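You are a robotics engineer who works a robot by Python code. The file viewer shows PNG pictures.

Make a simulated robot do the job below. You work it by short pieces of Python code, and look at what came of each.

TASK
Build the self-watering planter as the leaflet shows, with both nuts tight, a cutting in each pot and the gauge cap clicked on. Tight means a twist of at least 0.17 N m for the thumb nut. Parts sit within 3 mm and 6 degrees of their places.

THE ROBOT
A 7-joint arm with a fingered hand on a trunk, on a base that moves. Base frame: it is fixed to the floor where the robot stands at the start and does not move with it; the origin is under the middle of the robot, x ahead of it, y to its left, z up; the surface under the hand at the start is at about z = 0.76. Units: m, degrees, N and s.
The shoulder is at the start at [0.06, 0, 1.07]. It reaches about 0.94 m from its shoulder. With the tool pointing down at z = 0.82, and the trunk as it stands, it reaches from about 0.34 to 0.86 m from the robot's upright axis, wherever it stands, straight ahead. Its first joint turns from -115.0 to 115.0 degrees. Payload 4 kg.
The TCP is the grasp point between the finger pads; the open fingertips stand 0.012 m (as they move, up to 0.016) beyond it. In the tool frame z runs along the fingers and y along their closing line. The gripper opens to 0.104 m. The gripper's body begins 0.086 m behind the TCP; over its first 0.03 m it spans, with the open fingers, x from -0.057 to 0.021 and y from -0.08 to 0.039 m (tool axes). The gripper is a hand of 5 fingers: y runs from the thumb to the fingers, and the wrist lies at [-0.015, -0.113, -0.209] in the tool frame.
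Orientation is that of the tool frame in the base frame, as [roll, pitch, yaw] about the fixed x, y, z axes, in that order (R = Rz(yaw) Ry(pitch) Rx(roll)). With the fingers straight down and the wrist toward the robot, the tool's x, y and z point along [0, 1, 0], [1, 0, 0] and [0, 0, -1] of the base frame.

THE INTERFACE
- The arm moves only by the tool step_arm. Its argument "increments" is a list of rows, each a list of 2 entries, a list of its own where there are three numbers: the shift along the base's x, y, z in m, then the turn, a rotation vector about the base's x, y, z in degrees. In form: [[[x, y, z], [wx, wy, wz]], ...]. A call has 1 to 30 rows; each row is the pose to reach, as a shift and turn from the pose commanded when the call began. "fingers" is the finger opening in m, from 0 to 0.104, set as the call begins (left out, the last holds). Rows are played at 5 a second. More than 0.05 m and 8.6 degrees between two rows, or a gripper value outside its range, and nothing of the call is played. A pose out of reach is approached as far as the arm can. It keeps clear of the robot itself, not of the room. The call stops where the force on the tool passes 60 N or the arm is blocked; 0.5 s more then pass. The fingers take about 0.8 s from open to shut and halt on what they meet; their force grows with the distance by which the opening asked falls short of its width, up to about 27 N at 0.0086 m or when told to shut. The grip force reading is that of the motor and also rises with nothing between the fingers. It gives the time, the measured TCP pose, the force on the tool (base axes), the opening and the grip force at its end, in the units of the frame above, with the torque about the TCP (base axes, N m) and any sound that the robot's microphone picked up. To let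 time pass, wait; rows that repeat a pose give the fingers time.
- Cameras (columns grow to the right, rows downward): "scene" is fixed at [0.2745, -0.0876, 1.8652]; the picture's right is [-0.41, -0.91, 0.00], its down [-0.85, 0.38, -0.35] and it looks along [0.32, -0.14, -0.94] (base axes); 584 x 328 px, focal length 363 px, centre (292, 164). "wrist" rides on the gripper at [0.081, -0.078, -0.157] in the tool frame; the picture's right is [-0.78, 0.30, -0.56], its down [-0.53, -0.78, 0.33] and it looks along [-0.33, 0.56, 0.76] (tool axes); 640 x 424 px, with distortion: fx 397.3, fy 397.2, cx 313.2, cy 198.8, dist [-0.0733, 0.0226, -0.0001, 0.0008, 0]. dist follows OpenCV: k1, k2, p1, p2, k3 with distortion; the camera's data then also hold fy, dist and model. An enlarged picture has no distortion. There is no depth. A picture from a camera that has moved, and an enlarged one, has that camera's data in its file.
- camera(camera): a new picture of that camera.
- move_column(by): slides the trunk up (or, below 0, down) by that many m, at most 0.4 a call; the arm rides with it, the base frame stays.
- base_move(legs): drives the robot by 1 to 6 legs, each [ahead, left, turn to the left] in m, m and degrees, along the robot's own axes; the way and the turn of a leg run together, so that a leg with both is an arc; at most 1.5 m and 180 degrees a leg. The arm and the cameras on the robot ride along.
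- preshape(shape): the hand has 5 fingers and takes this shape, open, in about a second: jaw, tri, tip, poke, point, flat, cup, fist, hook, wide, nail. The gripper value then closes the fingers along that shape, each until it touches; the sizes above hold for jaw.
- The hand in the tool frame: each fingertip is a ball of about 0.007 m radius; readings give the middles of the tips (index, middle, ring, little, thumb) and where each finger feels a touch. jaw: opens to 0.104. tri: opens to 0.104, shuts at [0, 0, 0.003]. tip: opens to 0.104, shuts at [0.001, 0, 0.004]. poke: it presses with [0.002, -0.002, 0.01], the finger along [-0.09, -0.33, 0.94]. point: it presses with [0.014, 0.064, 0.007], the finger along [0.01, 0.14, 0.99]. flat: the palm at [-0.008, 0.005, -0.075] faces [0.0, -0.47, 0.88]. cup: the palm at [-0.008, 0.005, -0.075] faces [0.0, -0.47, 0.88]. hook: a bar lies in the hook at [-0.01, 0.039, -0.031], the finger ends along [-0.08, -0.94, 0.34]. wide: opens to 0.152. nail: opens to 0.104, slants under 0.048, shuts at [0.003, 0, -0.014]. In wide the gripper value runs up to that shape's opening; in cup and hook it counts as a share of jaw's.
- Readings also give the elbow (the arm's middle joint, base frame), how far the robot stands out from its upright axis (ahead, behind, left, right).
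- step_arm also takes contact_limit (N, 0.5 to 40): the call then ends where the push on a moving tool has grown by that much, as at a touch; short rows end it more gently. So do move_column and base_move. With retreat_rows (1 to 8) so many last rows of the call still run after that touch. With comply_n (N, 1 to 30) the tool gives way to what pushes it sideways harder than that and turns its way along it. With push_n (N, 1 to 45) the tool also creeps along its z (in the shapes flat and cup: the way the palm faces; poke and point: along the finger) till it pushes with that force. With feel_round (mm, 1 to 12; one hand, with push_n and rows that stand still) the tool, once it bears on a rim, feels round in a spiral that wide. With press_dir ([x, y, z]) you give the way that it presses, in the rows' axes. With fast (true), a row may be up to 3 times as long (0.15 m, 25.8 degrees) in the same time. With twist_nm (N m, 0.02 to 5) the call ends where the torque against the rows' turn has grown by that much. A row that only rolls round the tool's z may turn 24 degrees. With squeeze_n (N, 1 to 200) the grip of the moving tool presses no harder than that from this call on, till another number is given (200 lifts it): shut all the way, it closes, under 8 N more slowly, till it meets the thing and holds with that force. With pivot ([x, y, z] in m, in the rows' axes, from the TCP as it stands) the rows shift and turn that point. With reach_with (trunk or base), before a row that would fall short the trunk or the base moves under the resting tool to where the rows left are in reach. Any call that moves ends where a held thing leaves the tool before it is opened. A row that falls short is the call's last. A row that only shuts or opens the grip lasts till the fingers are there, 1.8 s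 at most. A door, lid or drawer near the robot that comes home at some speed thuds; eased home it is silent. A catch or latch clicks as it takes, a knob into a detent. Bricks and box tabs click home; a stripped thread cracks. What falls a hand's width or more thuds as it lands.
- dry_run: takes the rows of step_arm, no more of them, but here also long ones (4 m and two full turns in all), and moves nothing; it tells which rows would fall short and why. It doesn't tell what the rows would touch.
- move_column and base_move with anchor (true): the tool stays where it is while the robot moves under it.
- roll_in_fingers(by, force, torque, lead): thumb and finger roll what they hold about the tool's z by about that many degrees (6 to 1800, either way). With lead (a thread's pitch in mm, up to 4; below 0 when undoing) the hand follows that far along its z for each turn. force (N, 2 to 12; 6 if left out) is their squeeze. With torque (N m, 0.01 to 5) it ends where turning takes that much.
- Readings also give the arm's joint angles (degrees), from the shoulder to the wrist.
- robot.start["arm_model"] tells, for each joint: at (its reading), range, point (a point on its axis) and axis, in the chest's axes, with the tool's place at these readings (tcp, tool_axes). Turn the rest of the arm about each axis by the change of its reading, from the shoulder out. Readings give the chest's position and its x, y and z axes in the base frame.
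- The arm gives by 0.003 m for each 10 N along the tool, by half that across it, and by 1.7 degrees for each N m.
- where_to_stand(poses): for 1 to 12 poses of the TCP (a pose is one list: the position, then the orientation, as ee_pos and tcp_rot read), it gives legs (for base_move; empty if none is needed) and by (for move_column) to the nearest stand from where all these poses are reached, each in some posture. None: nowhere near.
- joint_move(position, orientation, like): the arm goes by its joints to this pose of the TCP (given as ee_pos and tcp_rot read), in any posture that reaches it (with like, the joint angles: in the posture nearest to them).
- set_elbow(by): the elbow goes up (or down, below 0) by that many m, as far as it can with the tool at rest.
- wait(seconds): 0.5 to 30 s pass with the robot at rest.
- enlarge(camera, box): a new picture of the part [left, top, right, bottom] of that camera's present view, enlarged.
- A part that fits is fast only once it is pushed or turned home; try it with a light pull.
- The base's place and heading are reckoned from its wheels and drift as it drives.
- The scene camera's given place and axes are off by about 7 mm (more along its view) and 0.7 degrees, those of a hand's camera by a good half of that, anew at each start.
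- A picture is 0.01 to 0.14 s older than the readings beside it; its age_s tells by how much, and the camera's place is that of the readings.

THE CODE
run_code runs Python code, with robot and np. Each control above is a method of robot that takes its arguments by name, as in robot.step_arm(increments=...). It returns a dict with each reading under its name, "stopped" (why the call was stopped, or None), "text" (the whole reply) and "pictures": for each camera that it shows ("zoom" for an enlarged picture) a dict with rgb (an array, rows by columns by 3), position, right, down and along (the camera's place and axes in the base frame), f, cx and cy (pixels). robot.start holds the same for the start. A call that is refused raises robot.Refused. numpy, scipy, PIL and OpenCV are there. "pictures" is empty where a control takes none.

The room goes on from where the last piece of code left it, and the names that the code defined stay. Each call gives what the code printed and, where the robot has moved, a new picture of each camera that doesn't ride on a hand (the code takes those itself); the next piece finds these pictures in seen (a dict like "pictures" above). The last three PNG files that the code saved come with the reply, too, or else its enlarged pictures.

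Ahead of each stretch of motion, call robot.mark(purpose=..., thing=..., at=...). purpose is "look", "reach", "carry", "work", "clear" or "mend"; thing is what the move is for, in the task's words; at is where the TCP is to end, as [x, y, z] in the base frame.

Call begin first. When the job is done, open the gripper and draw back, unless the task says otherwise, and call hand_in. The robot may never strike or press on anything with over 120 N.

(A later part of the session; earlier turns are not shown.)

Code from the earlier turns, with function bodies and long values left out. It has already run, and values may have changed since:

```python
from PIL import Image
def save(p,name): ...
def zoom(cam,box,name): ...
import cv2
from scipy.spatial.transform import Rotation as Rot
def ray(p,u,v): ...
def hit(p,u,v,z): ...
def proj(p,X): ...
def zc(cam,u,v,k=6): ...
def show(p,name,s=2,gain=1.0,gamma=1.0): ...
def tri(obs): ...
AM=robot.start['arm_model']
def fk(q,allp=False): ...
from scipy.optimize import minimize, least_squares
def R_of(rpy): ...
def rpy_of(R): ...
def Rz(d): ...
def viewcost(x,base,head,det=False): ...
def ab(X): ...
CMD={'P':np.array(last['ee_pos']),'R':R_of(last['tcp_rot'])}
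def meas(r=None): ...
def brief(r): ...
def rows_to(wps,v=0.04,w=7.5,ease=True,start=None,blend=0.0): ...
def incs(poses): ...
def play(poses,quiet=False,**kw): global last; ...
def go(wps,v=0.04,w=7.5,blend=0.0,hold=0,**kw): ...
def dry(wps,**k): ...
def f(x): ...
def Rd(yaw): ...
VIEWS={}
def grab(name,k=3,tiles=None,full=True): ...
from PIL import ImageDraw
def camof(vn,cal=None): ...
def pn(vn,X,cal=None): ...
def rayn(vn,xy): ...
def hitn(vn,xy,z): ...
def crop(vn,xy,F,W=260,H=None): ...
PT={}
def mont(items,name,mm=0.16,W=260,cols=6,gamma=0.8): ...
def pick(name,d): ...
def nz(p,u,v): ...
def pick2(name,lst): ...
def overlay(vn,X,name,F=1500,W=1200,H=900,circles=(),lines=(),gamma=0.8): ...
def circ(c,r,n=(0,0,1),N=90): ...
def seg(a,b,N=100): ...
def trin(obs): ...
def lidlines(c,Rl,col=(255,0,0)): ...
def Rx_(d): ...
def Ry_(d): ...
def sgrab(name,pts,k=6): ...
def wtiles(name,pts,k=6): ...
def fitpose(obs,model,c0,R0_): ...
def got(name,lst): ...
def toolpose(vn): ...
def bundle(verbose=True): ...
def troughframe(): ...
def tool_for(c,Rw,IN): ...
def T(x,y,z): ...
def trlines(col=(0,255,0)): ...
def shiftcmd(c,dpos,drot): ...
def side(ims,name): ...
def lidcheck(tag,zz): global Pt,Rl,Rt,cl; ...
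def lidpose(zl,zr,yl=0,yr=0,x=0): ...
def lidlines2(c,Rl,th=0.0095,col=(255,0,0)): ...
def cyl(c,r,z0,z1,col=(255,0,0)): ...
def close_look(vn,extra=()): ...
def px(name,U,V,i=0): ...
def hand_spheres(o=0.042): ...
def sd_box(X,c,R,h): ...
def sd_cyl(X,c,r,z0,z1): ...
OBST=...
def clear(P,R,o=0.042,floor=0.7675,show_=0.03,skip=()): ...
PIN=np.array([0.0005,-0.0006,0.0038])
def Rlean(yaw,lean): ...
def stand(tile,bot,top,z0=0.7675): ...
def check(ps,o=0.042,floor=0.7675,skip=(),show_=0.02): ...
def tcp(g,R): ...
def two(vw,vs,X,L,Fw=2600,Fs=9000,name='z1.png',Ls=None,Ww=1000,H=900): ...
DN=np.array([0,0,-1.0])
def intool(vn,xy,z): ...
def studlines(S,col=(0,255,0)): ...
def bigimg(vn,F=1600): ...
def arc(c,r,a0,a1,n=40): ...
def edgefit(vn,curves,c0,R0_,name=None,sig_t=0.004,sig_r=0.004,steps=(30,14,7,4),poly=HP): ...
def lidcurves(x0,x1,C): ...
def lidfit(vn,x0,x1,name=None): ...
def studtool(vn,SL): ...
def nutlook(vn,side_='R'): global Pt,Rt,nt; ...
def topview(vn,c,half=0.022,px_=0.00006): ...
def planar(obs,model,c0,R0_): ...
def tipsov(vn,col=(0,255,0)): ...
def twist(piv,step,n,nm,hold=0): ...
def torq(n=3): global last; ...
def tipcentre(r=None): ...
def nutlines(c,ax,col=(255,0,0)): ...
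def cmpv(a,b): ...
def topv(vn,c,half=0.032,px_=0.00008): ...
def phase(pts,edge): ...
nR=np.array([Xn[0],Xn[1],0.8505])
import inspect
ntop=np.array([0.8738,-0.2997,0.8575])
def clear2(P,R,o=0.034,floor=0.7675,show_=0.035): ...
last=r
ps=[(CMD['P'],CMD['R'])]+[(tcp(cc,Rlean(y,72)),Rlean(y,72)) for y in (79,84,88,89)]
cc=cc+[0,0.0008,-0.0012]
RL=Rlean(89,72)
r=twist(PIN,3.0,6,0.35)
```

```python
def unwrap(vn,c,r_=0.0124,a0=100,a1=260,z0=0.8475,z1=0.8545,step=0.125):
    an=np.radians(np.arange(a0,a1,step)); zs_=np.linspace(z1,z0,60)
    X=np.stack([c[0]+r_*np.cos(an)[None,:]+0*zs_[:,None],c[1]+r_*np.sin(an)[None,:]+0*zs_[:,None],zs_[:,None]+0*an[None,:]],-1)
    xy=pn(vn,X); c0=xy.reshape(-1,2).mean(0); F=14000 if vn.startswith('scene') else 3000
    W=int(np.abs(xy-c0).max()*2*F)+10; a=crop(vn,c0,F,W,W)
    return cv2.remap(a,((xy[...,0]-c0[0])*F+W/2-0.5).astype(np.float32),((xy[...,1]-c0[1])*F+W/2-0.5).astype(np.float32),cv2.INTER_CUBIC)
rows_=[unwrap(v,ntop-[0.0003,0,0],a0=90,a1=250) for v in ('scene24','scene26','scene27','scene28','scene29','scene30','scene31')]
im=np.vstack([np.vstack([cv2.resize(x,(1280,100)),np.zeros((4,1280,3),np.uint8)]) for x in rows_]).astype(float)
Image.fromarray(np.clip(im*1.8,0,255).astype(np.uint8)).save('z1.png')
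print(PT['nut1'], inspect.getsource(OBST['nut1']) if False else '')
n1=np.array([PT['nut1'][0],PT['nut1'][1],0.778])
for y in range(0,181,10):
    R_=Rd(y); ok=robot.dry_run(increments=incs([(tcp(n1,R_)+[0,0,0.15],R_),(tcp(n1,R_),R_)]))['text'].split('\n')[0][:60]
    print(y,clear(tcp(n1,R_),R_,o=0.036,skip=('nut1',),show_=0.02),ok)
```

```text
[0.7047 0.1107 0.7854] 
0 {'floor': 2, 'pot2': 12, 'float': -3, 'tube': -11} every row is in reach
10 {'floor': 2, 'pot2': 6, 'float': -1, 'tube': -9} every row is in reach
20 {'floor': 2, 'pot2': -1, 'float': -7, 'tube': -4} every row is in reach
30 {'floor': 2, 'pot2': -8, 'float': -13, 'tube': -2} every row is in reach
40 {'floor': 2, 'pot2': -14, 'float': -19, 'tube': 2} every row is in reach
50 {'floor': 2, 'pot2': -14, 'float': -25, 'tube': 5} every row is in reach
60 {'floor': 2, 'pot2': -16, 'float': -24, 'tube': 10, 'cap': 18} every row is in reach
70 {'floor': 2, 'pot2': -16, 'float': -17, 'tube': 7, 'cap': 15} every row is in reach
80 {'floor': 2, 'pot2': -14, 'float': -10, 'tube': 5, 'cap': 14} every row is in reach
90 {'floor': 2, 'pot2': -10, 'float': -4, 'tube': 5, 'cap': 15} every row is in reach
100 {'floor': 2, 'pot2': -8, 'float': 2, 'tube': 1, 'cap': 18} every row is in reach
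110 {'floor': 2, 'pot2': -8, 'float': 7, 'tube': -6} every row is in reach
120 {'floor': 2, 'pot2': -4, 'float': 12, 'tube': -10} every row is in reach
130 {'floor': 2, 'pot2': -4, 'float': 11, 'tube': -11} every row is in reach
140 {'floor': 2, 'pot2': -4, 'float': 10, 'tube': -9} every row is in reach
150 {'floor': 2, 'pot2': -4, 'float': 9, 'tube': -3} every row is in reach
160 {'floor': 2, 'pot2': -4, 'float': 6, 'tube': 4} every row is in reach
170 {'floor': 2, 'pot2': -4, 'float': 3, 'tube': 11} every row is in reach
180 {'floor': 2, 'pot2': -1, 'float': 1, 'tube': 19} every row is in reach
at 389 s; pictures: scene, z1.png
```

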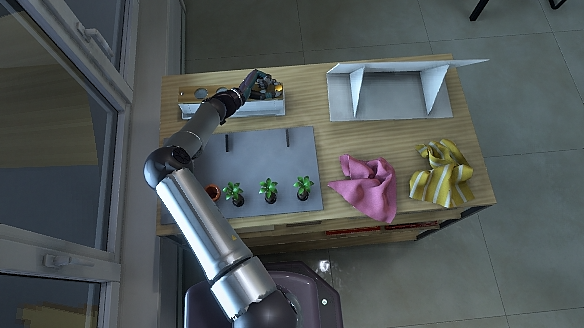

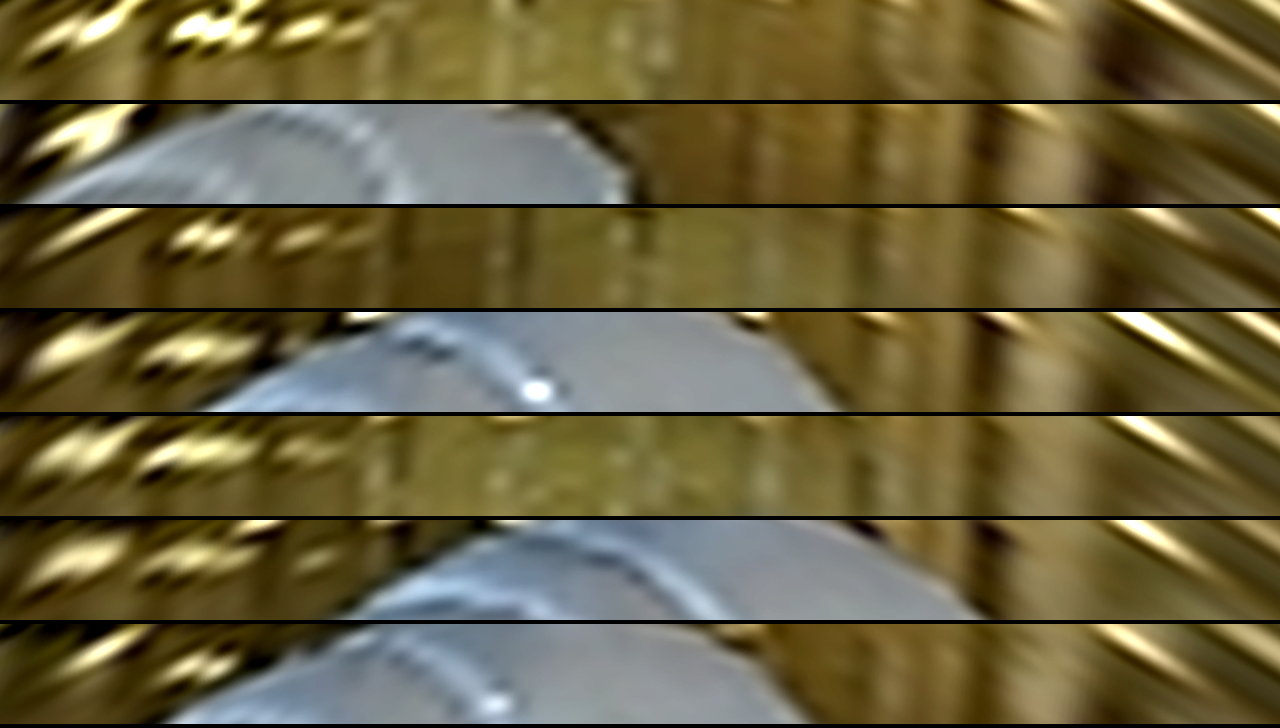

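```python
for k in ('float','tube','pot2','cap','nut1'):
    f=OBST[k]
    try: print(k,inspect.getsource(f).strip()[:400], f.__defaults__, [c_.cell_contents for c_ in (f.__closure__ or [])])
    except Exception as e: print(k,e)
res=[]
for y in range(-60,220,5):
    for ln in range(-30,51,5):
        R_=Rlean(y,ln); cl_=clear(tcp(n1+[0,0,0.001],R_),R_,o=0.034,skip=('nut1',),show_=1); fl=cl_.pop('floor')
        res.append((min(cl_.values()),y,ln,fl,{k:v for k,v in cl_.items() if v<15}))
res.sort(key=lambda x:-x[0])
for x in res[:25]: print(x)
print([k for k in VIEWS])
a=overlay('start',n1,None,F=3500,W=780,H=800) if 'start' in VIEWS else None
a.save('z1.png')
```

```text
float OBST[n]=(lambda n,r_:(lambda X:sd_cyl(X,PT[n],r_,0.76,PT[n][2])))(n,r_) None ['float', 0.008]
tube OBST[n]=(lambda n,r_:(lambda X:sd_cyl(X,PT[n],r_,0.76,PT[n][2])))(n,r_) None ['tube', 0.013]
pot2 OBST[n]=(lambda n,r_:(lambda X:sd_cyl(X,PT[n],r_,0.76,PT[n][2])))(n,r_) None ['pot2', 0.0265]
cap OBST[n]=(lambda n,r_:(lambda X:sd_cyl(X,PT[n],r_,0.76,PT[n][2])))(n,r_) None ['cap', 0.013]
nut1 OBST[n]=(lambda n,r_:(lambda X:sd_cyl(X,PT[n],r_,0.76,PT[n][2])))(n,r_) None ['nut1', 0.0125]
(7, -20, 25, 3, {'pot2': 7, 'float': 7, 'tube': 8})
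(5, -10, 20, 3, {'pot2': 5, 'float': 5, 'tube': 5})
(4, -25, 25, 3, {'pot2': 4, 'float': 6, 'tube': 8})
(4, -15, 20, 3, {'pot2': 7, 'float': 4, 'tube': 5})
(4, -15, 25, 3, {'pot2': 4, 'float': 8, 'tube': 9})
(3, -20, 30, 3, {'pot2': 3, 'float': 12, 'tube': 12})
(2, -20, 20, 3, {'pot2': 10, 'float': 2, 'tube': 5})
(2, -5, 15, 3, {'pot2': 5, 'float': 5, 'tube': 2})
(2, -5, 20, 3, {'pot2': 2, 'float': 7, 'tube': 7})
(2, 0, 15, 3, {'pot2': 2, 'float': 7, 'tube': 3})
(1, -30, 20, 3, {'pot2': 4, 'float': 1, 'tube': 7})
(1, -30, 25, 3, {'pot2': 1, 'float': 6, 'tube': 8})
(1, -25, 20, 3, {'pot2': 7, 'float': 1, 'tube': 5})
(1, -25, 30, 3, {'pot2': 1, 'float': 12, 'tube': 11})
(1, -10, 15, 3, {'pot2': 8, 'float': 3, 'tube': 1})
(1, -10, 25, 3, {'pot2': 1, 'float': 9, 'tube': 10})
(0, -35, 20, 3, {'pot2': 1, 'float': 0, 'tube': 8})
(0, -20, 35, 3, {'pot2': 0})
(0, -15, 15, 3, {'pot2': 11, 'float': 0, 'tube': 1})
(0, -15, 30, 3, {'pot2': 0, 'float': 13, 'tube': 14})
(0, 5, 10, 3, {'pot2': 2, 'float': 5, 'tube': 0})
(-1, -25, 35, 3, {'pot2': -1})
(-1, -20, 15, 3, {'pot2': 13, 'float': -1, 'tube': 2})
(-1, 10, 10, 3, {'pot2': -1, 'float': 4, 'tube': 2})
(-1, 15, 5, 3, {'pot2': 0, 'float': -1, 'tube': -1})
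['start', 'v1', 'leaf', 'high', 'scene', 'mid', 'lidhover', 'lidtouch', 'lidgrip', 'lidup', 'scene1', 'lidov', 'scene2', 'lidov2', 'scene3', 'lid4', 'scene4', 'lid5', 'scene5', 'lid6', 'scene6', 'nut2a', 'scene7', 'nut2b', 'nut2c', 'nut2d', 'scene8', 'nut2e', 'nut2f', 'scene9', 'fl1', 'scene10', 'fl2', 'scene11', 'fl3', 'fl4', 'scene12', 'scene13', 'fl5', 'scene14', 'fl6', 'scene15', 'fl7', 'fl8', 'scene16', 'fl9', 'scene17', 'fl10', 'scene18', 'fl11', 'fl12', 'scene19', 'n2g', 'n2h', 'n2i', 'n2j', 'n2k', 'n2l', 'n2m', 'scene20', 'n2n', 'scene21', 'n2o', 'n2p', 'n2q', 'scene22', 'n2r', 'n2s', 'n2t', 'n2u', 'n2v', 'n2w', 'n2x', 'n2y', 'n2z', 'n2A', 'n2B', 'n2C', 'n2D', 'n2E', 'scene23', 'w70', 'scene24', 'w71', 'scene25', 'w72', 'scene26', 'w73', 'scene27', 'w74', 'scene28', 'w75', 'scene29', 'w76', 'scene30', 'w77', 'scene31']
at 389 s; pictures: z1.png
```

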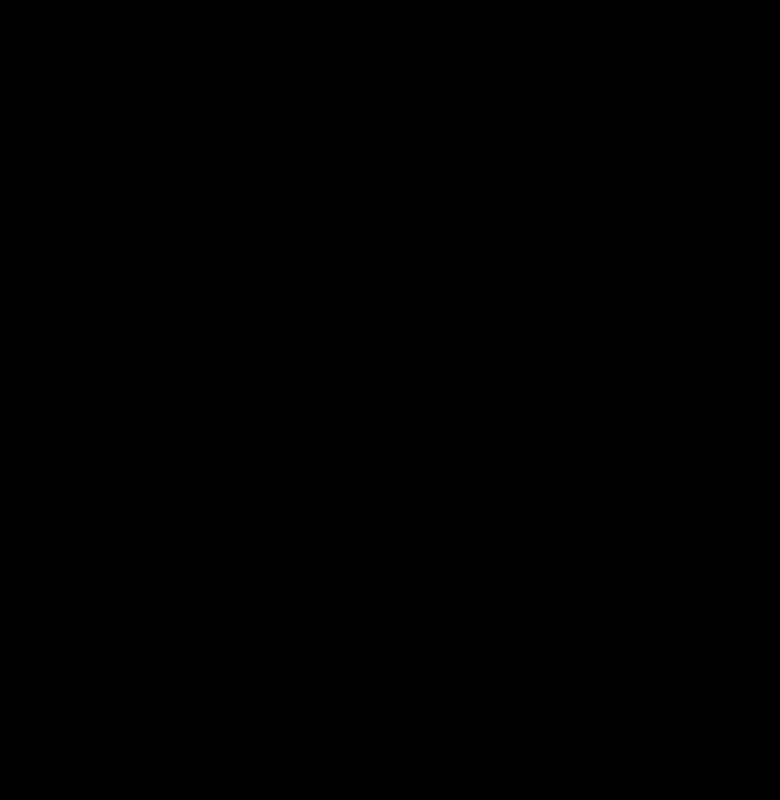

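```python
L=[]
for k,r_ in (('float',0.006),('tube',0.009),('pot2',0.026),('cap',0.013),('nut1',0.0124),('pot1',0.026),('pot3',0.026)): L+=[(circ(PT[k],r_),(255,0,0))]
ims=[]
for v,F in (('scene',4200),('high',1500),('mid',1300),('v1',1200)):
    try:
        C,_=camof(v); Fv=3600*np.linalg.norm(C-n1)
        im=overlay(v,n1+[-0.01,0,0.03],None,F=Fv,W=780,H=600,lines=L); ImageDraw.Draw(im).text((5,5),v,fill=(255,0,0)); ims.append(im)
    except Exception as e: print(v,e)
M=Image.new('RGB',(1560,1200))
for i,im in enumerate(ims): M.paste(im,(780*(i%2),600*(i//2)))
M.save('z1.png'); print({k:np.round(v,4).tolist() for k,v in PT.items()})
```

```text
{'sL': [0.9822, -0.0111, 0.8514], 'sR': [0.872, -0.3022, 0.8515], 'tFL': [1.0165, -0.0098, 0.8316], 'tNL': [0.9587, 0.0124, 0.8316], 'tFR': [0.8966, -0.3252, 0.8316], 'tNR': [0.8385, -0.3036, 0.8317], 'bNL': [0.945, 0.0227, 0.7721], 'bNR': [0.8215, -0.3021, 0.772], 'hL': [0.7844, 0.0106, 0.7825], 'hR': [0.63, -0.2599, 0.7831], 'hG': [0.6557, -0.2148, 0.7829], 'lFL': [0.8159, 0.0086, 0.786], 'lNR': [0.5984, -0.2579, 0.7782], 'lFR': [0.6477, -0.286, 0.7867], 'nut2': [0.7753, -0.2178, 0.7854], 'barN': [0.7065, -0.2613, 0.7763], 'barF': [0.7626, -0.2796, 0.776], 'barLF': [0.8241, -0.0897, 0.7761], 'mFR': [0.7441, -0.3669, 0.7675], 'LTR': [0.7788, -0.446, 1.0264], 'LTL': [0.6272, -0.8395, 1.0235], 'h1': [0.757, -0.0387, 0.781], 'h2': [0.7224, -0.0994, 0.7809], 'h3': [0.6877, -0.16, 0.7807], 'h1r': [0.7442, -0.0598, 0.7826], 'h2l': [0.7314, -0.0821, 0.7833], 'h2r': [0.7098, -0.1208, 0.7828], 'h3r': [0.6748, -0.1811, 0.783], 'c1': [0.5985, -0.0469, 0.8781], 'c2': [0.5673, -0.1421, 0.8799], 'c3': [0.5358, -0.2373, 0.88], 'float': [0.6735, 0.1338, 0.8673], 'tube': [0.6522, 0.0719, 0.8554], 'cap': [0.6233, 0.1254, 0.8131], 'nut1': [0.7047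, 0.1107, 0.7854], 'pot1': [0.824, 0.0828, 0.815], 'pot2': [0.7556, 0.0889, 0.815], 'pot3': [0.6402, 0.0163, 0.815]}
at 389 s; pictures: z1.png
```

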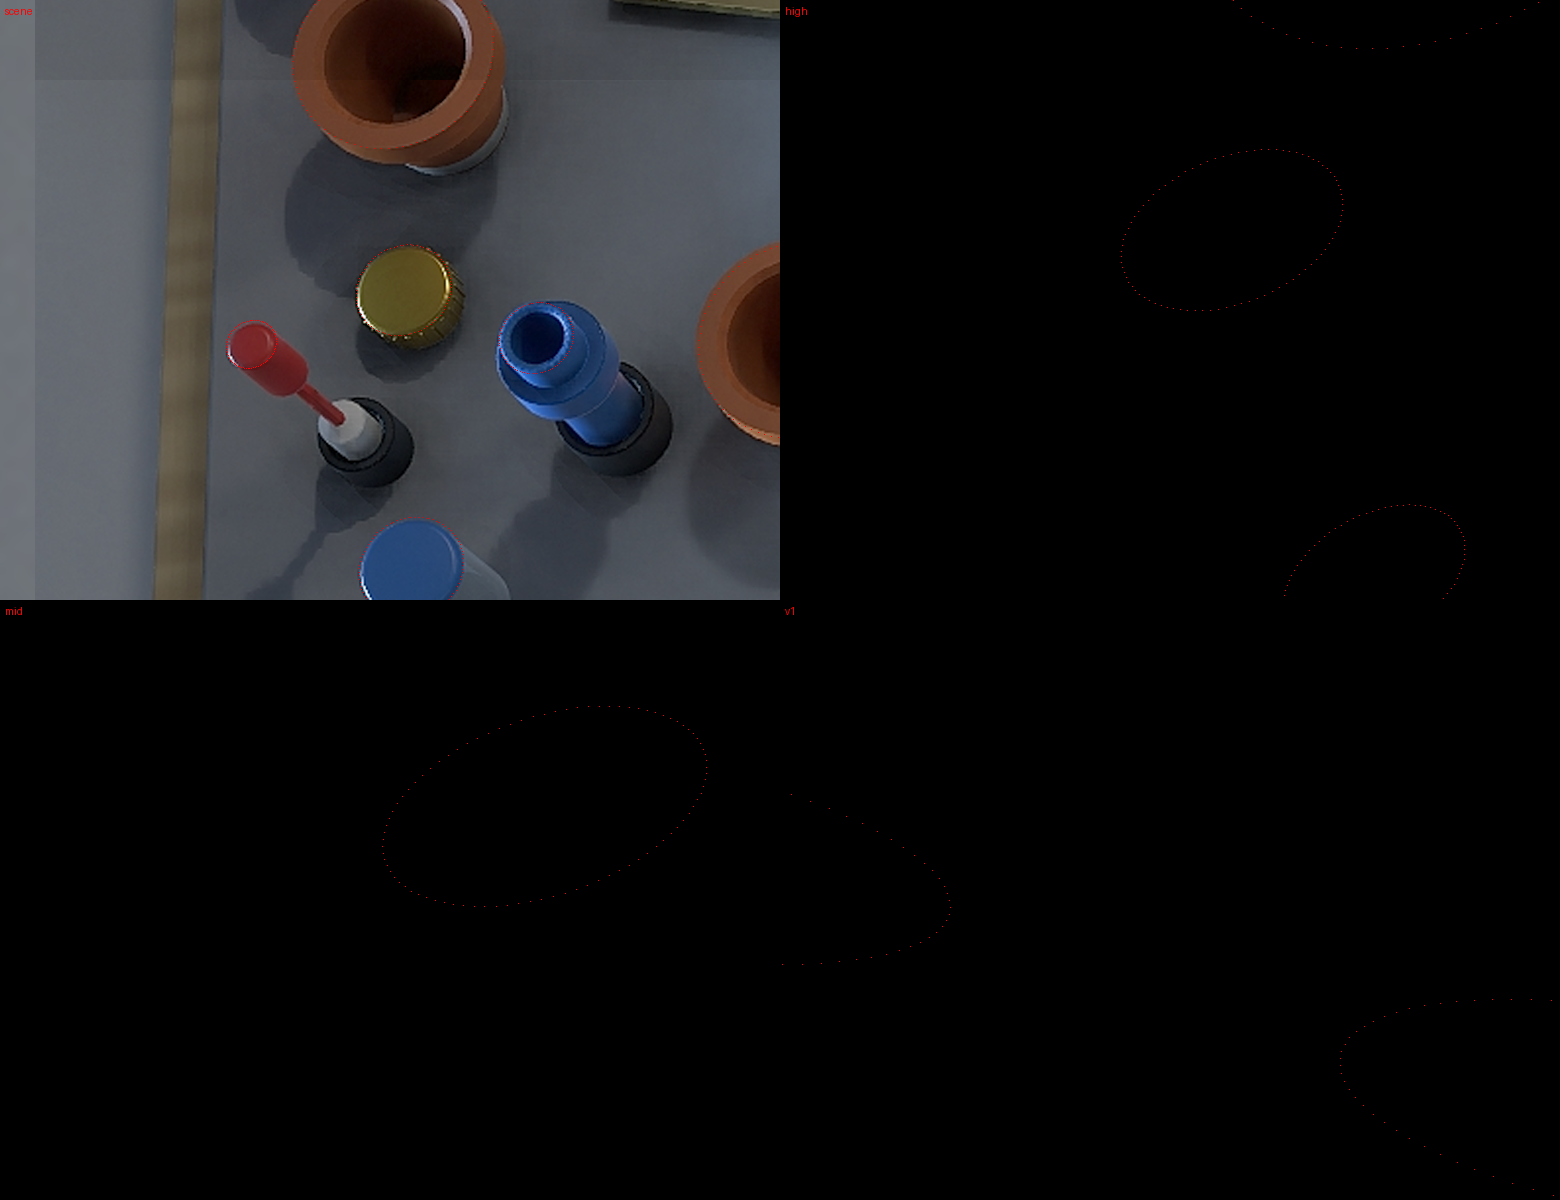

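```python
def handlines(vn,P,R,o):
    S,r_=hand_spheres(o); C,_=camof(vn); X=P+S@R.T
    return [(circ(x,q,x-C),(255,0,0) if i>=24 else (0,255,0)) for i,(x,q) in enumerate(zip(X,r_)) if S[i,2]>-0.1]
Pq,Rq=toolpose('w75'); a=overlay('scene29',Pq+Rq@[0,0,-0.03],None,F=6500,W=780,H=800,lines=handlines('scene29',Pq,Rq,0.034)[::1],gamma=0.6)
Pq,Rq=toolpose('w77'); sgrab('scene32',[Pq,Pq+Rq@[0,0,-0.07],Pq+Rq@[0,-0.05,-0.1]]); b=overlay('scene32',Pq+Rq@[0,-0.02,-0.07],None,F=4200,W=780,H=800,lines=handlines('scene32',Pq,Rq,0.02),gamma=0.6)
side([a,b],'z1.png')
Pq,Rq=toolpose('w75'); overlay('w75',Pq+Rq@[0,0,-0.04],'z2.png',F=900,W=1200,H=900,lines=handlines('w75',Pq,Rq,0.034),gamma=0.6)
for y,ln in ((-20,25),(-10,20),(0,15)):
    R_=Rlean(y,ln); print(y,ln,robot.dry_run(increments=incs([(tcp(nR,Rlean(70,40))+[0,0.03,0.09],Rlean(70,40)),(tcp(n1,R_)+[0,0,0.15],R_),(tcp(n1,R_),R_)]))['text'])
```

```text
-20 25 every row is in reach
fingertips at the last pose, as now bent (base frame): [[0.698, 0.097, 0.777], [0.722, 0.107, 0.838], [0.71, 0.113, 0.85], [0.703, 0.116, 0.861], [0.71, 0.128, 0.778]]
-10 20 every row is in reach
fingertips at the last pose, as now bent (base frame): [[0.7, 0.096, 0.777], [0.717, 0.111, 0.839], [0.704, 0.115, 0.85], [0.695, 0.117, 0.86], [0.707, 0.129, 0.778]]
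0 15 every row is in reach
fingertips at the last pose, as now bent (base frame): [[0.703, 0.096, 0.777], [0.712, 0.114, 0.84], [0.697, 0.115, 0.85], [0.687, 0.116, 0.859], [0.703, 0.129, 0.778]]
at 389 s; pictures: scene, z1.png, z2.png
```

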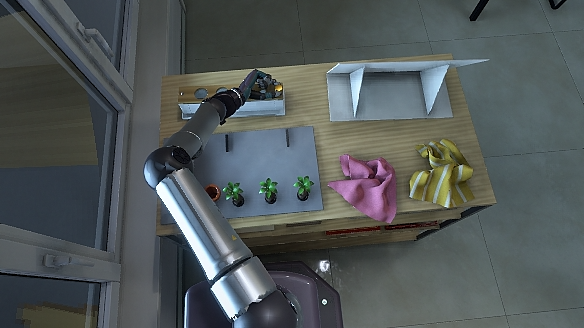

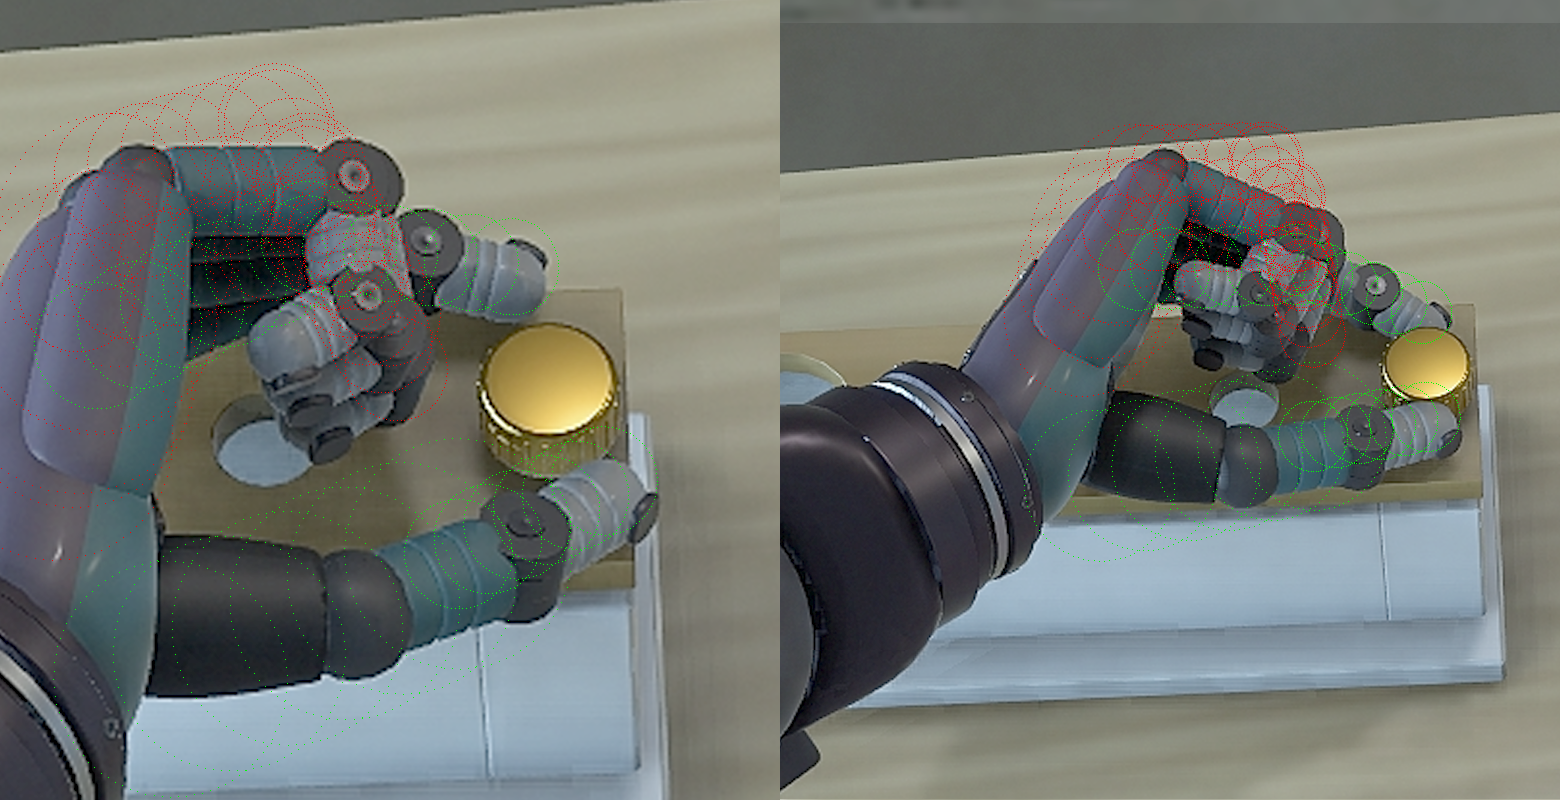

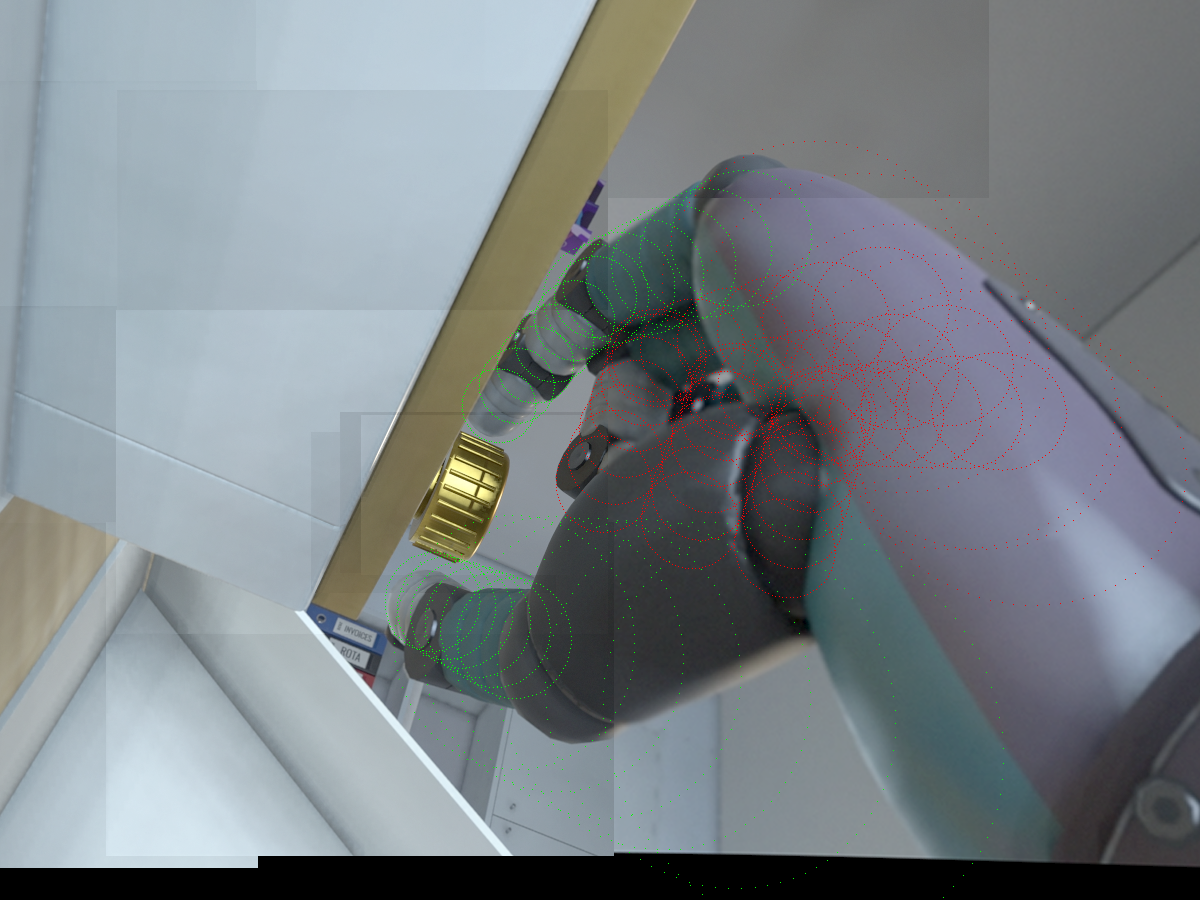

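```python
Pq,Rq=toolpose('w75'); c0=pn('scene29',Pq+Rq@[0,0,-0.03])
def bp(u,v,x,vn='scene29',c0=c0,F=6500,W=780,H=800,Pq=Pq,Rq=Rq):
    o,d=rayn(vn,c0+np.array([u-W/2,v-H/2])/F); o=Rq.T@(o-Pq); d=Rq.T@d; return (o+d*(x-o[0])/d[0]).round(4)
for n,u,v,x in [('litMCP',135,180,-0.046),('litPIP',353,173,-0.049),('litDIP',366,295,-0.045),('litTip',288,345,-0.036),('ringDIP',388,335,-0.032),('ringTip',295,385,-0.025),('midDIP',392,388,-0.016),('midTip',320,425,-0.009),('idxDIP',427,238,-0.006),('idxTip',503,280,0),('thTip',610,505,0),('thIP',520,522,-0.008),('thMCP',360,615,0),('thMeta',160,615,0)]:
    print(n,bp(u,v,x))
# wrist view for index / middle joints
c1=pn('w75',Pq+Rq@[0,0,-0.04])
for n,u,v,x in [('idxDIP',517,342,0.009),('idxPIP',581,262,0.012),('idxMCP',745,185,0.010),('midDIP',580,457,-0.002),('thIP',432,628,0.009)]:
    print(n,bp(u,v,x,'w75',c1,900,1200,900))
```

```text
litMCP [-0.046   0.0203 -0.0819]
litPIP [-0.049   0.0134 -0.0446]
litDIP [-0.045  -0.0088 -0.0498]
litTip [-0.036  -0.0102 -0.0627]
ringDIP [-0.032  -0.0085 -0.0421]
ringTip [-0.025  -0.0109 -0.059 ]
midDIP [-0.016  -0.0084 -0.0371]
midTip [-0.009  -0.009  -0.0494]
idxDIP [-0.006   0.0287 -0.0129]
idxTip [0.     0.0216 0.0011]
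thTip [ 0.    -0.029  0.002]
thIP [-0.008  -0.0346 -0.0205]
thMCP [ 0.     -0.0428 -0.0527]
thMeta [ 0.     -0.036  -0.0881]
idxDIP [ 0.009   0.0303 -0.0118]
idxPIP [ 0.012   0.0401 -0.0336]
idxMCP [ 0.01    0.0367 -0.0759]
midDIP [-0.002   0.002  -0.0313]
thIP [ 0.009  -0.0353 -0.0179]
at 389 s; pictures: none, as the robot has not moved
```

```python
def hand_spheres(o=0.042):
    h=o/2+0.007; e=h-0.024; S=[]
    def chain(js,n=5):
        for (a,ra),(b,rb) in zip(js[:-1],js[1:]):
            for t in np.linspace(0,1,n): S.append((np.array(a)*(1-t)+np.array(b)*t,ra*(1-t)+rb*t))
    chain([((0,h,0.0043),0.0072),((0.002,0.031+0.8*e,-0.011),0.0088)],6)
    chain([((0,-h-0.001,0.003),0.008),((0,-0.034-0.8*e,-0.018),0.0098)],6)
    chain([((0.002,0.031+0.8*e,-0.011),0.0088),((0.004,0.040+0.55*e,-0.033),0.0098),((0.008,0.036,-0.076),0.011)])
    chain([((0,-0.034-0.8*e,-0.018),0.0098),((0,-0.040-0.5*e,-0.05),0.012),((0.002,-0.035,-0.088),0.0155)])
    chain([((-0.011,0.035,-0.078),0.011),((-0.010,0.026,-0.031),0.0098),((-0.009,0,-0.032),0.0088),((-0.009,-0.004,-0.047),0.0072)])
    chain([((-0.028,0.031,-0.078),0.0105),((-0.026,0.021,-0.035),0.0096),((-0.025,-0.004,-0.039),0.0086),((-0.025,-0.007,-0.056),0.0072)])
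    chain([((-0.046,0.024,-0.079),0.0095),((-0.041,0.018,-0.043),0.0088),((-0.038,-0.004,-0.047),0.008),((-0.036,-0.007,-0.061),0.007)])
    for x in (0.008,-0.006,-0.018,-0.03,-0.043):
        chain([((x,0.026,-0.086),0.014),((x*0.85-0.002,-0.008,-0.106),0.017),((x*0.6-0.006,-0.04,-0.125),0.021)],4)
    chain([((-0.015,-0.06,-0.135),0.04),((-0.015,-0.113,-0.209),0.05)],6)
    chain([((0.0,-0.075,-0.16),0.012),((0.081,-0.078,-0.165),0.012)],6); S.append((np.array([0.085,-0.083,-0.166]),0.025))
    return np.array([s[0] for s in S]),np.array([s[1] for s in S])
def stack(c,parts): return lambda X:np.min([sd_cyl(X,c,r_,a,b) for r_,a,b in parts],0)
OBST['float']=stack(PT['float'],[(0.0065,0.841,0.8673),(0.002,0.80,0.842),(0.007,0.76,0.80),(0.0115,0.76,0.785)])
OBST['tube']=stack(PT['tube'],[(0.009,0.76,0.8554),(0.0132,0.826,0.846),(0.0142,0.76,0.785)])
for k in ('pot1','pot2','pot3'): OBST[k]=stack(PT[k],[(0.0262,0.803,0.815),(0.0215,0.785,0.804),(0.02,0.76,0.786)])
res=[]
for y in range(-60,220,5):
    for ln in range(-30,61,3):
        R_=Rlean(y,ln); cl_=clear(tcp(n1+[0,0,0.0012],R_),R_,o=0.034,skip=('nut1',),show_=1); fl=cl_.pop('floor')
        res.append((min(cl_.values()),y,ln,fl,{k:v for k,v in cl_.items() if v<18}))
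res.sort(key=lambda x:-x[0])
for x in res[:10]: print(x)
for y in range(-50,220,10): print(max([x for x in res if x[1]==y],key=lambda x:x[0]))
```

```text
(11, -25, 27, 15, {'pot2': 11, 'float': 13})
(11, -20, 27, 15, {'pot2': 11, 'float': 13})
(10, -30, 27, 15, {'pot2': 10, 'float': 12})
(9, -30, 24, 16, {'pot2': 12, 'float': 9})
(9, -25, 24, 16, {'pot2': 14, 'float': 9})
(9, -25, 30, 15, {'pot2': 9, 'float': 16})
(9, -20, 24, 16, {'pot2': 13, 'float': 9, 'tube': 17})
(9, -20, 30, 15, {'pot2': 9, 'float': 16})
(9, -15, 24, 16, {'pot2': 9, 'float': 10, 'tube': 17})
(8, -35, 24, 16, {'pot2': 8, 'float': 9, 'tube': 17})
(1, -50, 21, 16, {'pot2': 1, 'float': 3, 'tube': 13})
(5, -40, 21, 16, {'pot2': 7, 'float': 5, 'tube': 15})
(10, -30, 27, 15, {'pot2': 10, 'float': 12})
(11, -20, 27, 15, {'pot2': 11, 'float': 13})
(7, -10, 21, 16, {'pot2': 7, 'float': 7, 'tube': 15})
(5, 0, 12, 17, {'pot2': 7, 'float': 5, 'tube': 7})
(2, 10, 9, 17, {'pot2': 2, 'float': 7, 'tube': 4})
(-1, 20, 3, 18, {'pot2': -1, 'float': 2, 'tube': 0})
(-6, 30, 0, 18, {'pot2': -6, 'float': -5, 'tube': 3})
(-10, 40, -21, 17, {'pot2': -1, 'pot3': 13, 'float': -10, 'tube': -9})
(-7, 50, -30, 16, {'pot2': -4, 'pot3': 5, 'float': -7, 'tube': -7, 'cap': 13})
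(-8, 60, 48, 12, {'pot2': -8, 'float': -8})
(-10, 70, 51, 11, {'pot2': -2, 'float': -10})
(-10, 80, 24, 16, {'pot2': -4, 'float': -10})
(-7, 90, 30, 15, {'pot2': 3, 'float': -7})
(-3, 100, 36, 14, {'pot2': 8, 'float': -3, 'cap': 15})
(2, 110, 39, 13, {'pot2': 13, 'float': 2, 'cap': 10})
(1, 120, 45, 12, {'pot2': 17, 'float': 1, 'tube': 16, 'cap': 4})
(0, 130, 12, 17, {'pot2': 0, 'float': 0, 'tube': 1})
(0, 140, 9, 17, {'pot2': 0, 'float': 2, 'tube': 0})
(1, 150, 6, 17, {'pot2': 1, 'float': 5, 'tube': 3})
(1, 160, 3, 18, {'pot2': 1, 'float': 6, 'tube': 10})
(2, 170, 3, 18, {'pot2': 2, 'float': 4, 'tube': 16})
(0, 180, 0, 18, {'pot2': 0, 'float': 4})
(0, 190, -3, 18, {'pot2': 0, 'float': 4})
(-1, 200, -6, 18, {'pot2': -1, 'float': 3})
(-5, 210, -3, 18, {'pot2': -5, 'float': -5})
at 389 s; pictures: none, as the robot has not moved
```

```python
import types
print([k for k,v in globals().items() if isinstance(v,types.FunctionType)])
print(robot.start['arm_model'])
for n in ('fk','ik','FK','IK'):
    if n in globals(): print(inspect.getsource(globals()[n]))
RN=Rlean(-22,27); gN=n1+[0,0,0.0012]
for ang in (10,14,18,22,27):
  for az in (-40,-22,0,20):
    dvec=np.array([np.sin(np.radians(ang))*np.cos(np.radians(az)),np.sin(np.radians(ang))*np.sin(np.radians(az)),np.cos(np.radians(ang))])
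    ps=[(tcp(gN+dvec*s,RN),RN) for s in np.arange(0,0.12,0.004)]
    nutc=min((OBST['pot2']((gN+dvec*s)[None])[0]-0.0135) for s in np.arange(0,0.12,0.004))
    print(ang,az,check(ps,o=0.036,skip=('nut1',),show_=0.016),round(nutc*1000))
```

```text
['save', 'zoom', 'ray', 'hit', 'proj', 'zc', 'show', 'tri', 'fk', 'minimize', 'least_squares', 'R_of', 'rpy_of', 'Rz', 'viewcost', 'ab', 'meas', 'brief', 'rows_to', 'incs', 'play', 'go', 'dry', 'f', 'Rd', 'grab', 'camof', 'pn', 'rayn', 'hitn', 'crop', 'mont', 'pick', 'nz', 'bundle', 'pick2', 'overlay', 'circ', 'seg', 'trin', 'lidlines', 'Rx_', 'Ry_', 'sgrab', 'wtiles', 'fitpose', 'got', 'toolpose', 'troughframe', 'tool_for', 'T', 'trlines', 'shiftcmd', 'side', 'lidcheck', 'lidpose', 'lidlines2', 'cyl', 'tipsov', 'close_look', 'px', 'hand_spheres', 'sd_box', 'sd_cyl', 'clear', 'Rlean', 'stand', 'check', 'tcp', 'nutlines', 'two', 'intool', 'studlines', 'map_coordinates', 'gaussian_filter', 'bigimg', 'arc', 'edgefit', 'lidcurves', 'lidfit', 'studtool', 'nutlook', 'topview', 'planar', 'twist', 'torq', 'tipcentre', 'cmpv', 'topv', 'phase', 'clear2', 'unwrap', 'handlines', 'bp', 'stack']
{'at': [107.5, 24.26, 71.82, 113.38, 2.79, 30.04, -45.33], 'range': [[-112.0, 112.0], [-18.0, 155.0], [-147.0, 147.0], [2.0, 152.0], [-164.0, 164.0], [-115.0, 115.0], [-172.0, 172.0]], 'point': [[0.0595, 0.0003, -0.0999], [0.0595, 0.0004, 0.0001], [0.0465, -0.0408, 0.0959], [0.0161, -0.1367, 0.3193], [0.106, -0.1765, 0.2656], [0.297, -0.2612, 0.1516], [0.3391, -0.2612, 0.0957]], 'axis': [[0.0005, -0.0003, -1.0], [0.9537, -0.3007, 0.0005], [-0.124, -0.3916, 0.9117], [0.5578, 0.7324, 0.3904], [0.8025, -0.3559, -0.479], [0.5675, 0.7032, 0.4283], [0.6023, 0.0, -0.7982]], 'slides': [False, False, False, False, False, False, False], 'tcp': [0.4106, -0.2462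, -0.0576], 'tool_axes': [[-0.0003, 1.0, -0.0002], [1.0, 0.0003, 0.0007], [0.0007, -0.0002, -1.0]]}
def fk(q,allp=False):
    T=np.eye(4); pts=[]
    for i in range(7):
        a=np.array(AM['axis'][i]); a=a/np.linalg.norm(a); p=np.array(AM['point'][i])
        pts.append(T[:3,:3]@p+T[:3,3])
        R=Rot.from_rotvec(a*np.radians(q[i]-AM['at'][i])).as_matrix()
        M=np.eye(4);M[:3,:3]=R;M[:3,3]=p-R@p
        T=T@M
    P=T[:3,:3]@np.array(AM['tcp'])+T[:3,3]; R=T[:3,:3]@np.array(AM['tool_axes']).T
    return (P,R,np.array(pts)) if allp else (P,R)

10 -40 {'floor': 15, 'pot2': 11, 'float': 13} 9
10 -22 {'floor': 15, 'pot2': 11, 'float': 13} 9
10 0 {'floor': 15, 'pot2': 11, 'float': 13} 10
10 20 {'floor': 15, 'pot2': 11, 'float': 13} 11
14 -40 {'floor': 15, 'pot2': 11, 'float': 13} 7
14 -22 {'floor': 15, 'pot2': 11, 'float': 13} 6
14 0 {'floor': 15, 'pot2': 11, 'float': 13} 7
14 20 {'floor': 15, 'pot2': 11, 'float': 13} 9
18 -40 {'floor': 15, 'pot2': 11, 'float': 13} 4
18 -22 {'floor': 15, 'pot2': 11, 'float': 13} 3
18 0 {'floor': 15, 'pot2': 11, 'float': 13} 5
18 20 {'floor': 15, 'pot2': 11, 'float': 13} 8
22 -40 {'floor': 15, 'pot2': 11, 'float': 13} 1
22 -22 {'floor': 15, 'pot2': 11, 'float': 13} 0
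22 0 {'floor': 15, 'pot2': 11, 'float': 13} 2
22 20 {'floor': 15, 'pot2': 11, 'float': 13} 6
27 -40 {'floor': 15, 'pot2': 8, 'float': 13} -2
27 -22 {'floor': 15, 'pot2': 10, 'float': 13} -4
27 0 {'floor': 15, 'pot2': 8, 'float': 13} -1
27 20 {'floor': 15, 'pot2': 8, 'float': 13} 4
at 389 s; pictures: none, as the robot has not moved
```

```python
RNG=np.array(AM['range'])
def chest():
    return np.array(last['chest position']),np.array(last['chest axes']).T
def fkb(q):
    cp,cR=chest(); P,R,pts=fk(q,True); return cp+cR@P,cR@R,cp+pts@cR.T
def ik(P,R,q0,w=0.0005):
    def f(q):
        p,r_,_=fkb(q); return np.r_[(p-P)*100,Rot.from_matrix(r_@R.T).as_rotvec()*20,(q-q0)*w*np.array([2,2,2,2,1,1,1])]
    s=least_squares(f,np.clip(q0,RNG[:,0]+.1,RNG[:,1]-.1),bounds=(RNG[:,0],RNG[:,1])); p,r_,pts=fkb(s.x)
    return s.x,np.linalg.norm(p-P),np.degrees(Rot.from_matrix(r_@R.T).magnitude()),pts[3]
def track(ps,q0=None,every=2):
    q=np.array(last['joint angles'] if q0 is None else q0,float)
    for i,(P,R) in enumerate(ps):
        qn,e,a,el=ik(P,R,q); 
        if i%every==0 or i==len(ps)-1: print(i,qn.round(0),'dq',np.abs(qn-q).max().round(0),'err',round(e*1000),round(a),'elbow',el.round(2))
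        q=qn
    return q
print(fkb(np.array(last['joint angles']))[0],last['ee_pos'])
dN=np.array([np.sin(np.radians(9)),0,np.cos(np.radians(9))])
Rc_=CMD['R']; 
wpsA=[(CMD['P']+[0,0.004,0.03],Rc_),(np.array([0.85,-0.20,0.95]),Rlean(55,50)),(np.array([0.76,0.04,0.96]),Rlean(0,30)),(tcp(gN+dN*0.125,RN),RN)]
psA=rows_to(wpsA,v=0.035,w=7.5,blend=1.0); print(len(psA),check(psA[2:],o=0.036,show_=0.05))
q1=track(psA)
q2=track([(tcp(gN,RN),RN)],q1)
sL=np.array([0.9824,-0.0078,0.865])
for y in (-22,10,40,70,100):
    R_=Rlean(y,27); qq,e,a,el=ik(tcp(sL,R_),R_,q2); print(y,qq.round(0),round(e*1000),round(a),el.round(2))
```

```text
[ 0.8761 -0.2986  0.8538] [0.877, -0.2967, 0.8522]
17 {}
0 [ -32.   86.  -37.   57.  119.  -45. -126.] dq 2.0 err 0 0 elbow [0.6  0.05 1.18]
2 [ -35.   77.  -35.   62.  129.  -48. -130.] dq 6.0 err 0 0 elbow [0.58 0.07 1.23]
4 [ -37.   69.  -33.   64.  141.  -53. -132.] dq 5.0 err 0 0 elbow [0.57 0.08 1.28]
6 [ -40.   68.  -31.   62.  149.  -65. -126.] dq 7.0 err 0 0 elbow [0.56 0.09 1.29]
8 [ -43.   68.  -30.   58.  156.  -78. -116.] dq 6.0 err 0 0 elbow [0.55 0.1  1.29]
10 [ -45.   67.  -29.   55.  163.  -88. -105.] dq 6.0 err 0 0 elbow [0.55 0.12 1.29]
12 [-44.  65. -19.  54. 164. -96. -88.] dq 9.0 err 0 0 elbow [0.54 0.1  1.3 ]
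14 [ -40.   66.   -5.   53.  164. -101.  -69.] dq 10.0 err 0 0 elbow [0.56 0.09 1.29]
16 [ -37.   69.    5.   53.  164. -102.  -53.] dq 5.0 err 0 0 elbow [0.57 0.07 1.28]
0 [-37.  81.   5.  51. 164. -92. -50.] dq 12.0 err 0 0 elbow [0.58 0.08 1.21]
-22 [ -26.   93.    7.    2.  149. -100.  -73.] 66 23 [0.6  0.01 1.13]
10 [-30.  95.  -0.   2. 142. -91. -99.] 45 15 [0.6  0.04 1.12]
40 [ -31.   96.    1.    2.  135.  -81. -121.] 17 6 [0.6  0.05 1.12]
70 [ -31.   81.    0.   34.  129.  -54. -130.] 0 0 [0.59 0.04 1.21]
100 [ -26.   70.    2.   57.  116.  -24. -139.] 0 0 [0.58 0.01 1.27]
at 389 s; pictures: none, as the robot has not moved
```

```python
Pl=np.array([0.86,-0.255,0.94]); Rl=Rlean(72,55)
wl=[(CMD['P']+[0,0.004,0.025],Rc_),(Pl,Rl)]
psl=rows_to(wl,v=0.03,w=7.5,blend=0.8); print(len(psl),check(psl[1:],o=0.036,show_=0.05))
ql=track(psl,every=3)
Pp=tcp(gN+dN*0.15,RN)
for q0 in ([-37,69,5,53,-16,100,127],[-45,70,-30,55,0,95,110],[-50,75,-45,55,10,95,100],[-20,70,30,55,-30,100,140]):
    qp,e,a,el=ik(Pp,RN,np.array(q0,float)); print('target',qp.round(0),round(e*1000),round(a),el.round(2))
    qg,e,a,el=ik(tcp(gN,RN),RN,qp); print('grasp',qg.round(0),round(e*1000),round(a),el.round(2))
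    pp=[fkb(ql+(qp-ql)*s)[:2] for s in np.linspace(0,1,21)]
    print(np.array([p for p,_ in pp[::4]]).round(3).tolist(),check(pp,o=0.036,show_=0.08))
```

```text
5 {'trough': 39}
0 [ -32.   87.  -36.   57.  119.  -45. -126.] dq 2.0 err 0 0 elbow [0.6  0.05 1.17]
3 [ -36.   70.  -37.   73.  124.  -34. -127.] dq 6.0 err 0 0 elbow [0.57 0.07 1.27]
4 [ -37.   67.  -37.   75.  125.  -32. -128.] dq 3.0 err 0 0 elbow [0.56 0.07 1.29]
target [-37.  67.   5.  52. -16. 105. 126.] 0 0 [0.56 0.07 1.29]
grasp [-37.  81.   5.  51. -16.  92. 130.] 0 0 [0.58 0.08 1.21]
[[0.86, -0.255, 0.94], [0.972, -0.073, 0.893], [0.94, 0.117, 0.87], [0.837, 0.207, 0.87], [0.756, 0.192, 0.883], [0.729, 0.11, 0.931]] {'trough': 27, 'pot1': 61, 'floor': 78, 'pot2': 59, 'float': 45, 'tube': 79}
target [-50.  69. -27.  52.   7. 104. 113.] 0 0 [0.54 0.14 1.28]
grasp [-50.  83. -24.  51.  11.  92. 117.] 0 0 [0.55 0.15 1.2 ]
[[0.86, -0.255, 0.94], [0.978, -0.094, 0.916], [0.964, 0.08, 0.892], [0.872, 0.172, 0.879], [0.783, 0.171, 0.884], [0.729, 0.11, 0.931]] {'trough': 46, 'pot1': 56, 'pot2': 57, 'float': 61}
target [-56.  73. -42.  52.  19. 105. 106.] 0 0 [0.52 0.17 1.26]
grasp [-55.  86. -38.  51.  24.  93. 111.] 0 0 [0.54 0.18 1.18]
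[[0.86, -0.255, 0.94], [0.979, -0.104, 0.923], [0.971, 0.063, 0.899], [0.884, 0.155, 0.881], [0.793, 0.159, 0.884], [0.729, 0.11, 0.931]] {'trough': 50, 'pot1': 52, 'pot2': 54, 'float': 65}
target [-26.  70.  31.  52. -35. 109. 136.] 0 0 [0.58 0.01 1.27]
grasp [-27.  84.  29.  51. -38.  97. 139.] 0 0 [0.6  0.02 1.19]
[[0.86, -0.255, 0.94], [0.962, -0.051, 0.864], [0.907, 0.154, 0.842], [0.794, 0.239, 0.859], [0.726, 0.209, 0.881], [0.729, 0.11, 0.931]] {'trough': 4, 'tbase': 66, 'pot1': 52, 'floor': 62, 'pot2': 61, 'float': 31, 'tube': 75}
at 389 s; pictures: none, as the robot has not moved
```

```python
qp,e,a,el=ik(Pp,RN,np.array([-45,70,-20,55,0,100,115.]))
print(qp.round(0))
for Pl in (np.array([0.86,-0.22,0.93]),np.array([0.86,-0.15,0.96])):
  for y,ln in ((72,35),(80,40),(80,25),(90,45),(90,30),(70,20)):
    Rl=Rlean(y,ln); psl=rows_to([(CMD['P']+[0,0.004,0.025],Rc_),(Pl,Rl)],v=0.03,w=7.5,blend=0.8)
    q=np.array(last['joint angles'],float)
    for P_,R_ in psl: q,e,a,el=ik(P_,R_,q)
    pp=[fkb(q+(qp-q)*s)[:2] for s in np.linspace(0,1,21)]; Ps=np.array([p for p,_ in pp]); u=(Ps[-1]-Ps[0]); u/=np.linalg.norm(u)
    dev=np.linalg.norm((Ps-Ps[0])-np.outer((Ps-Ps[0])@u,u),axis=1).max()
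    print(Pl,y,ln,q.round(0),'dev',round(dev,3),'zmin',Ps[:,2].min().round(3),check(pp,o=0.036,show_=0.06))
```

```text
[-47.  68. -19.  52.   2. 104. 116.]
[ 0.86 -0.22  0.93] 72 35 [ -33.   59.  -32.   80.  139.  -20. -134.] dev 0.207 zmin 0.901 {'float': 55}
[ 0.86 -0.22  0.93] 80 40 [ -36.   60.  -36.   84.  126.  -14. -127.] dev 0.177 zmin 0.893 {'trough': 59, 'float': 52}
[ 0.86 -0.22  0.93] 80 25 [ -23.   53.  -23.   85.  142.   -9. -147.] dev 0.193 zmin 0.912 {'float': 53}
[ 0.86 -0.22  0.93] 90 45 [-40.  62. -41.  89.  75.  -8. -82.] dev 0.114 zmin 0.856 {'trough': 26, 'pot1': 18, 'pot2': 29}
[ 0.86 -0.22  0.93] 90 30 [ -27.   54.  -28.   88.  118.   -0. -129.] dev 0.142 zmin 0.907 {'float': 53}
[ 0.86 -0.22  0.93] 70 20 [ -23.   54.  -24.   82.  154.  -14. -148.] dev 0.218 zmin 0.912 {'float': 55}
[ 0.86 -0.15  0.96] 72 35 [ -40.   55.  -31.   82.  141.  -28. -134.] dev 0.224 zmin 0.906 {'float': 57}
[ 0.86 -0.15  0.96] 80 40 [ -43.   55.  -33.   85.  130.  -23. -130.] dev 0.197 zmin 0.903 {'float': 54}
[ 0.86 -0.15  0.96] 80 25 [ -33.   49.  -26.   87.  146.  -15. -145.] dev 0.206 zmin 0.915 {'float': 54}
[ 0.86 -0.15  0.96] 90 45 [ -47.   56.  -39.   91.  111.  -14. -117.] dev 0.151 zmin 0.891 {'float': 51}
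[ 0.86 -0.15  0.96] 90 30 [ -35.   49.  -28.   91.  131.   -8. -140.] dev 0.172 zmin 0.914 {'float': 52}
[ 0.86 -0.15  0.96] 70 20 [ -33.   50.  -26.   84.  154.  -20. -143.] dev 0.229 zmin 0.915 {'float': 57}
at 389 s; pictures: none, as the robot has not moved
```

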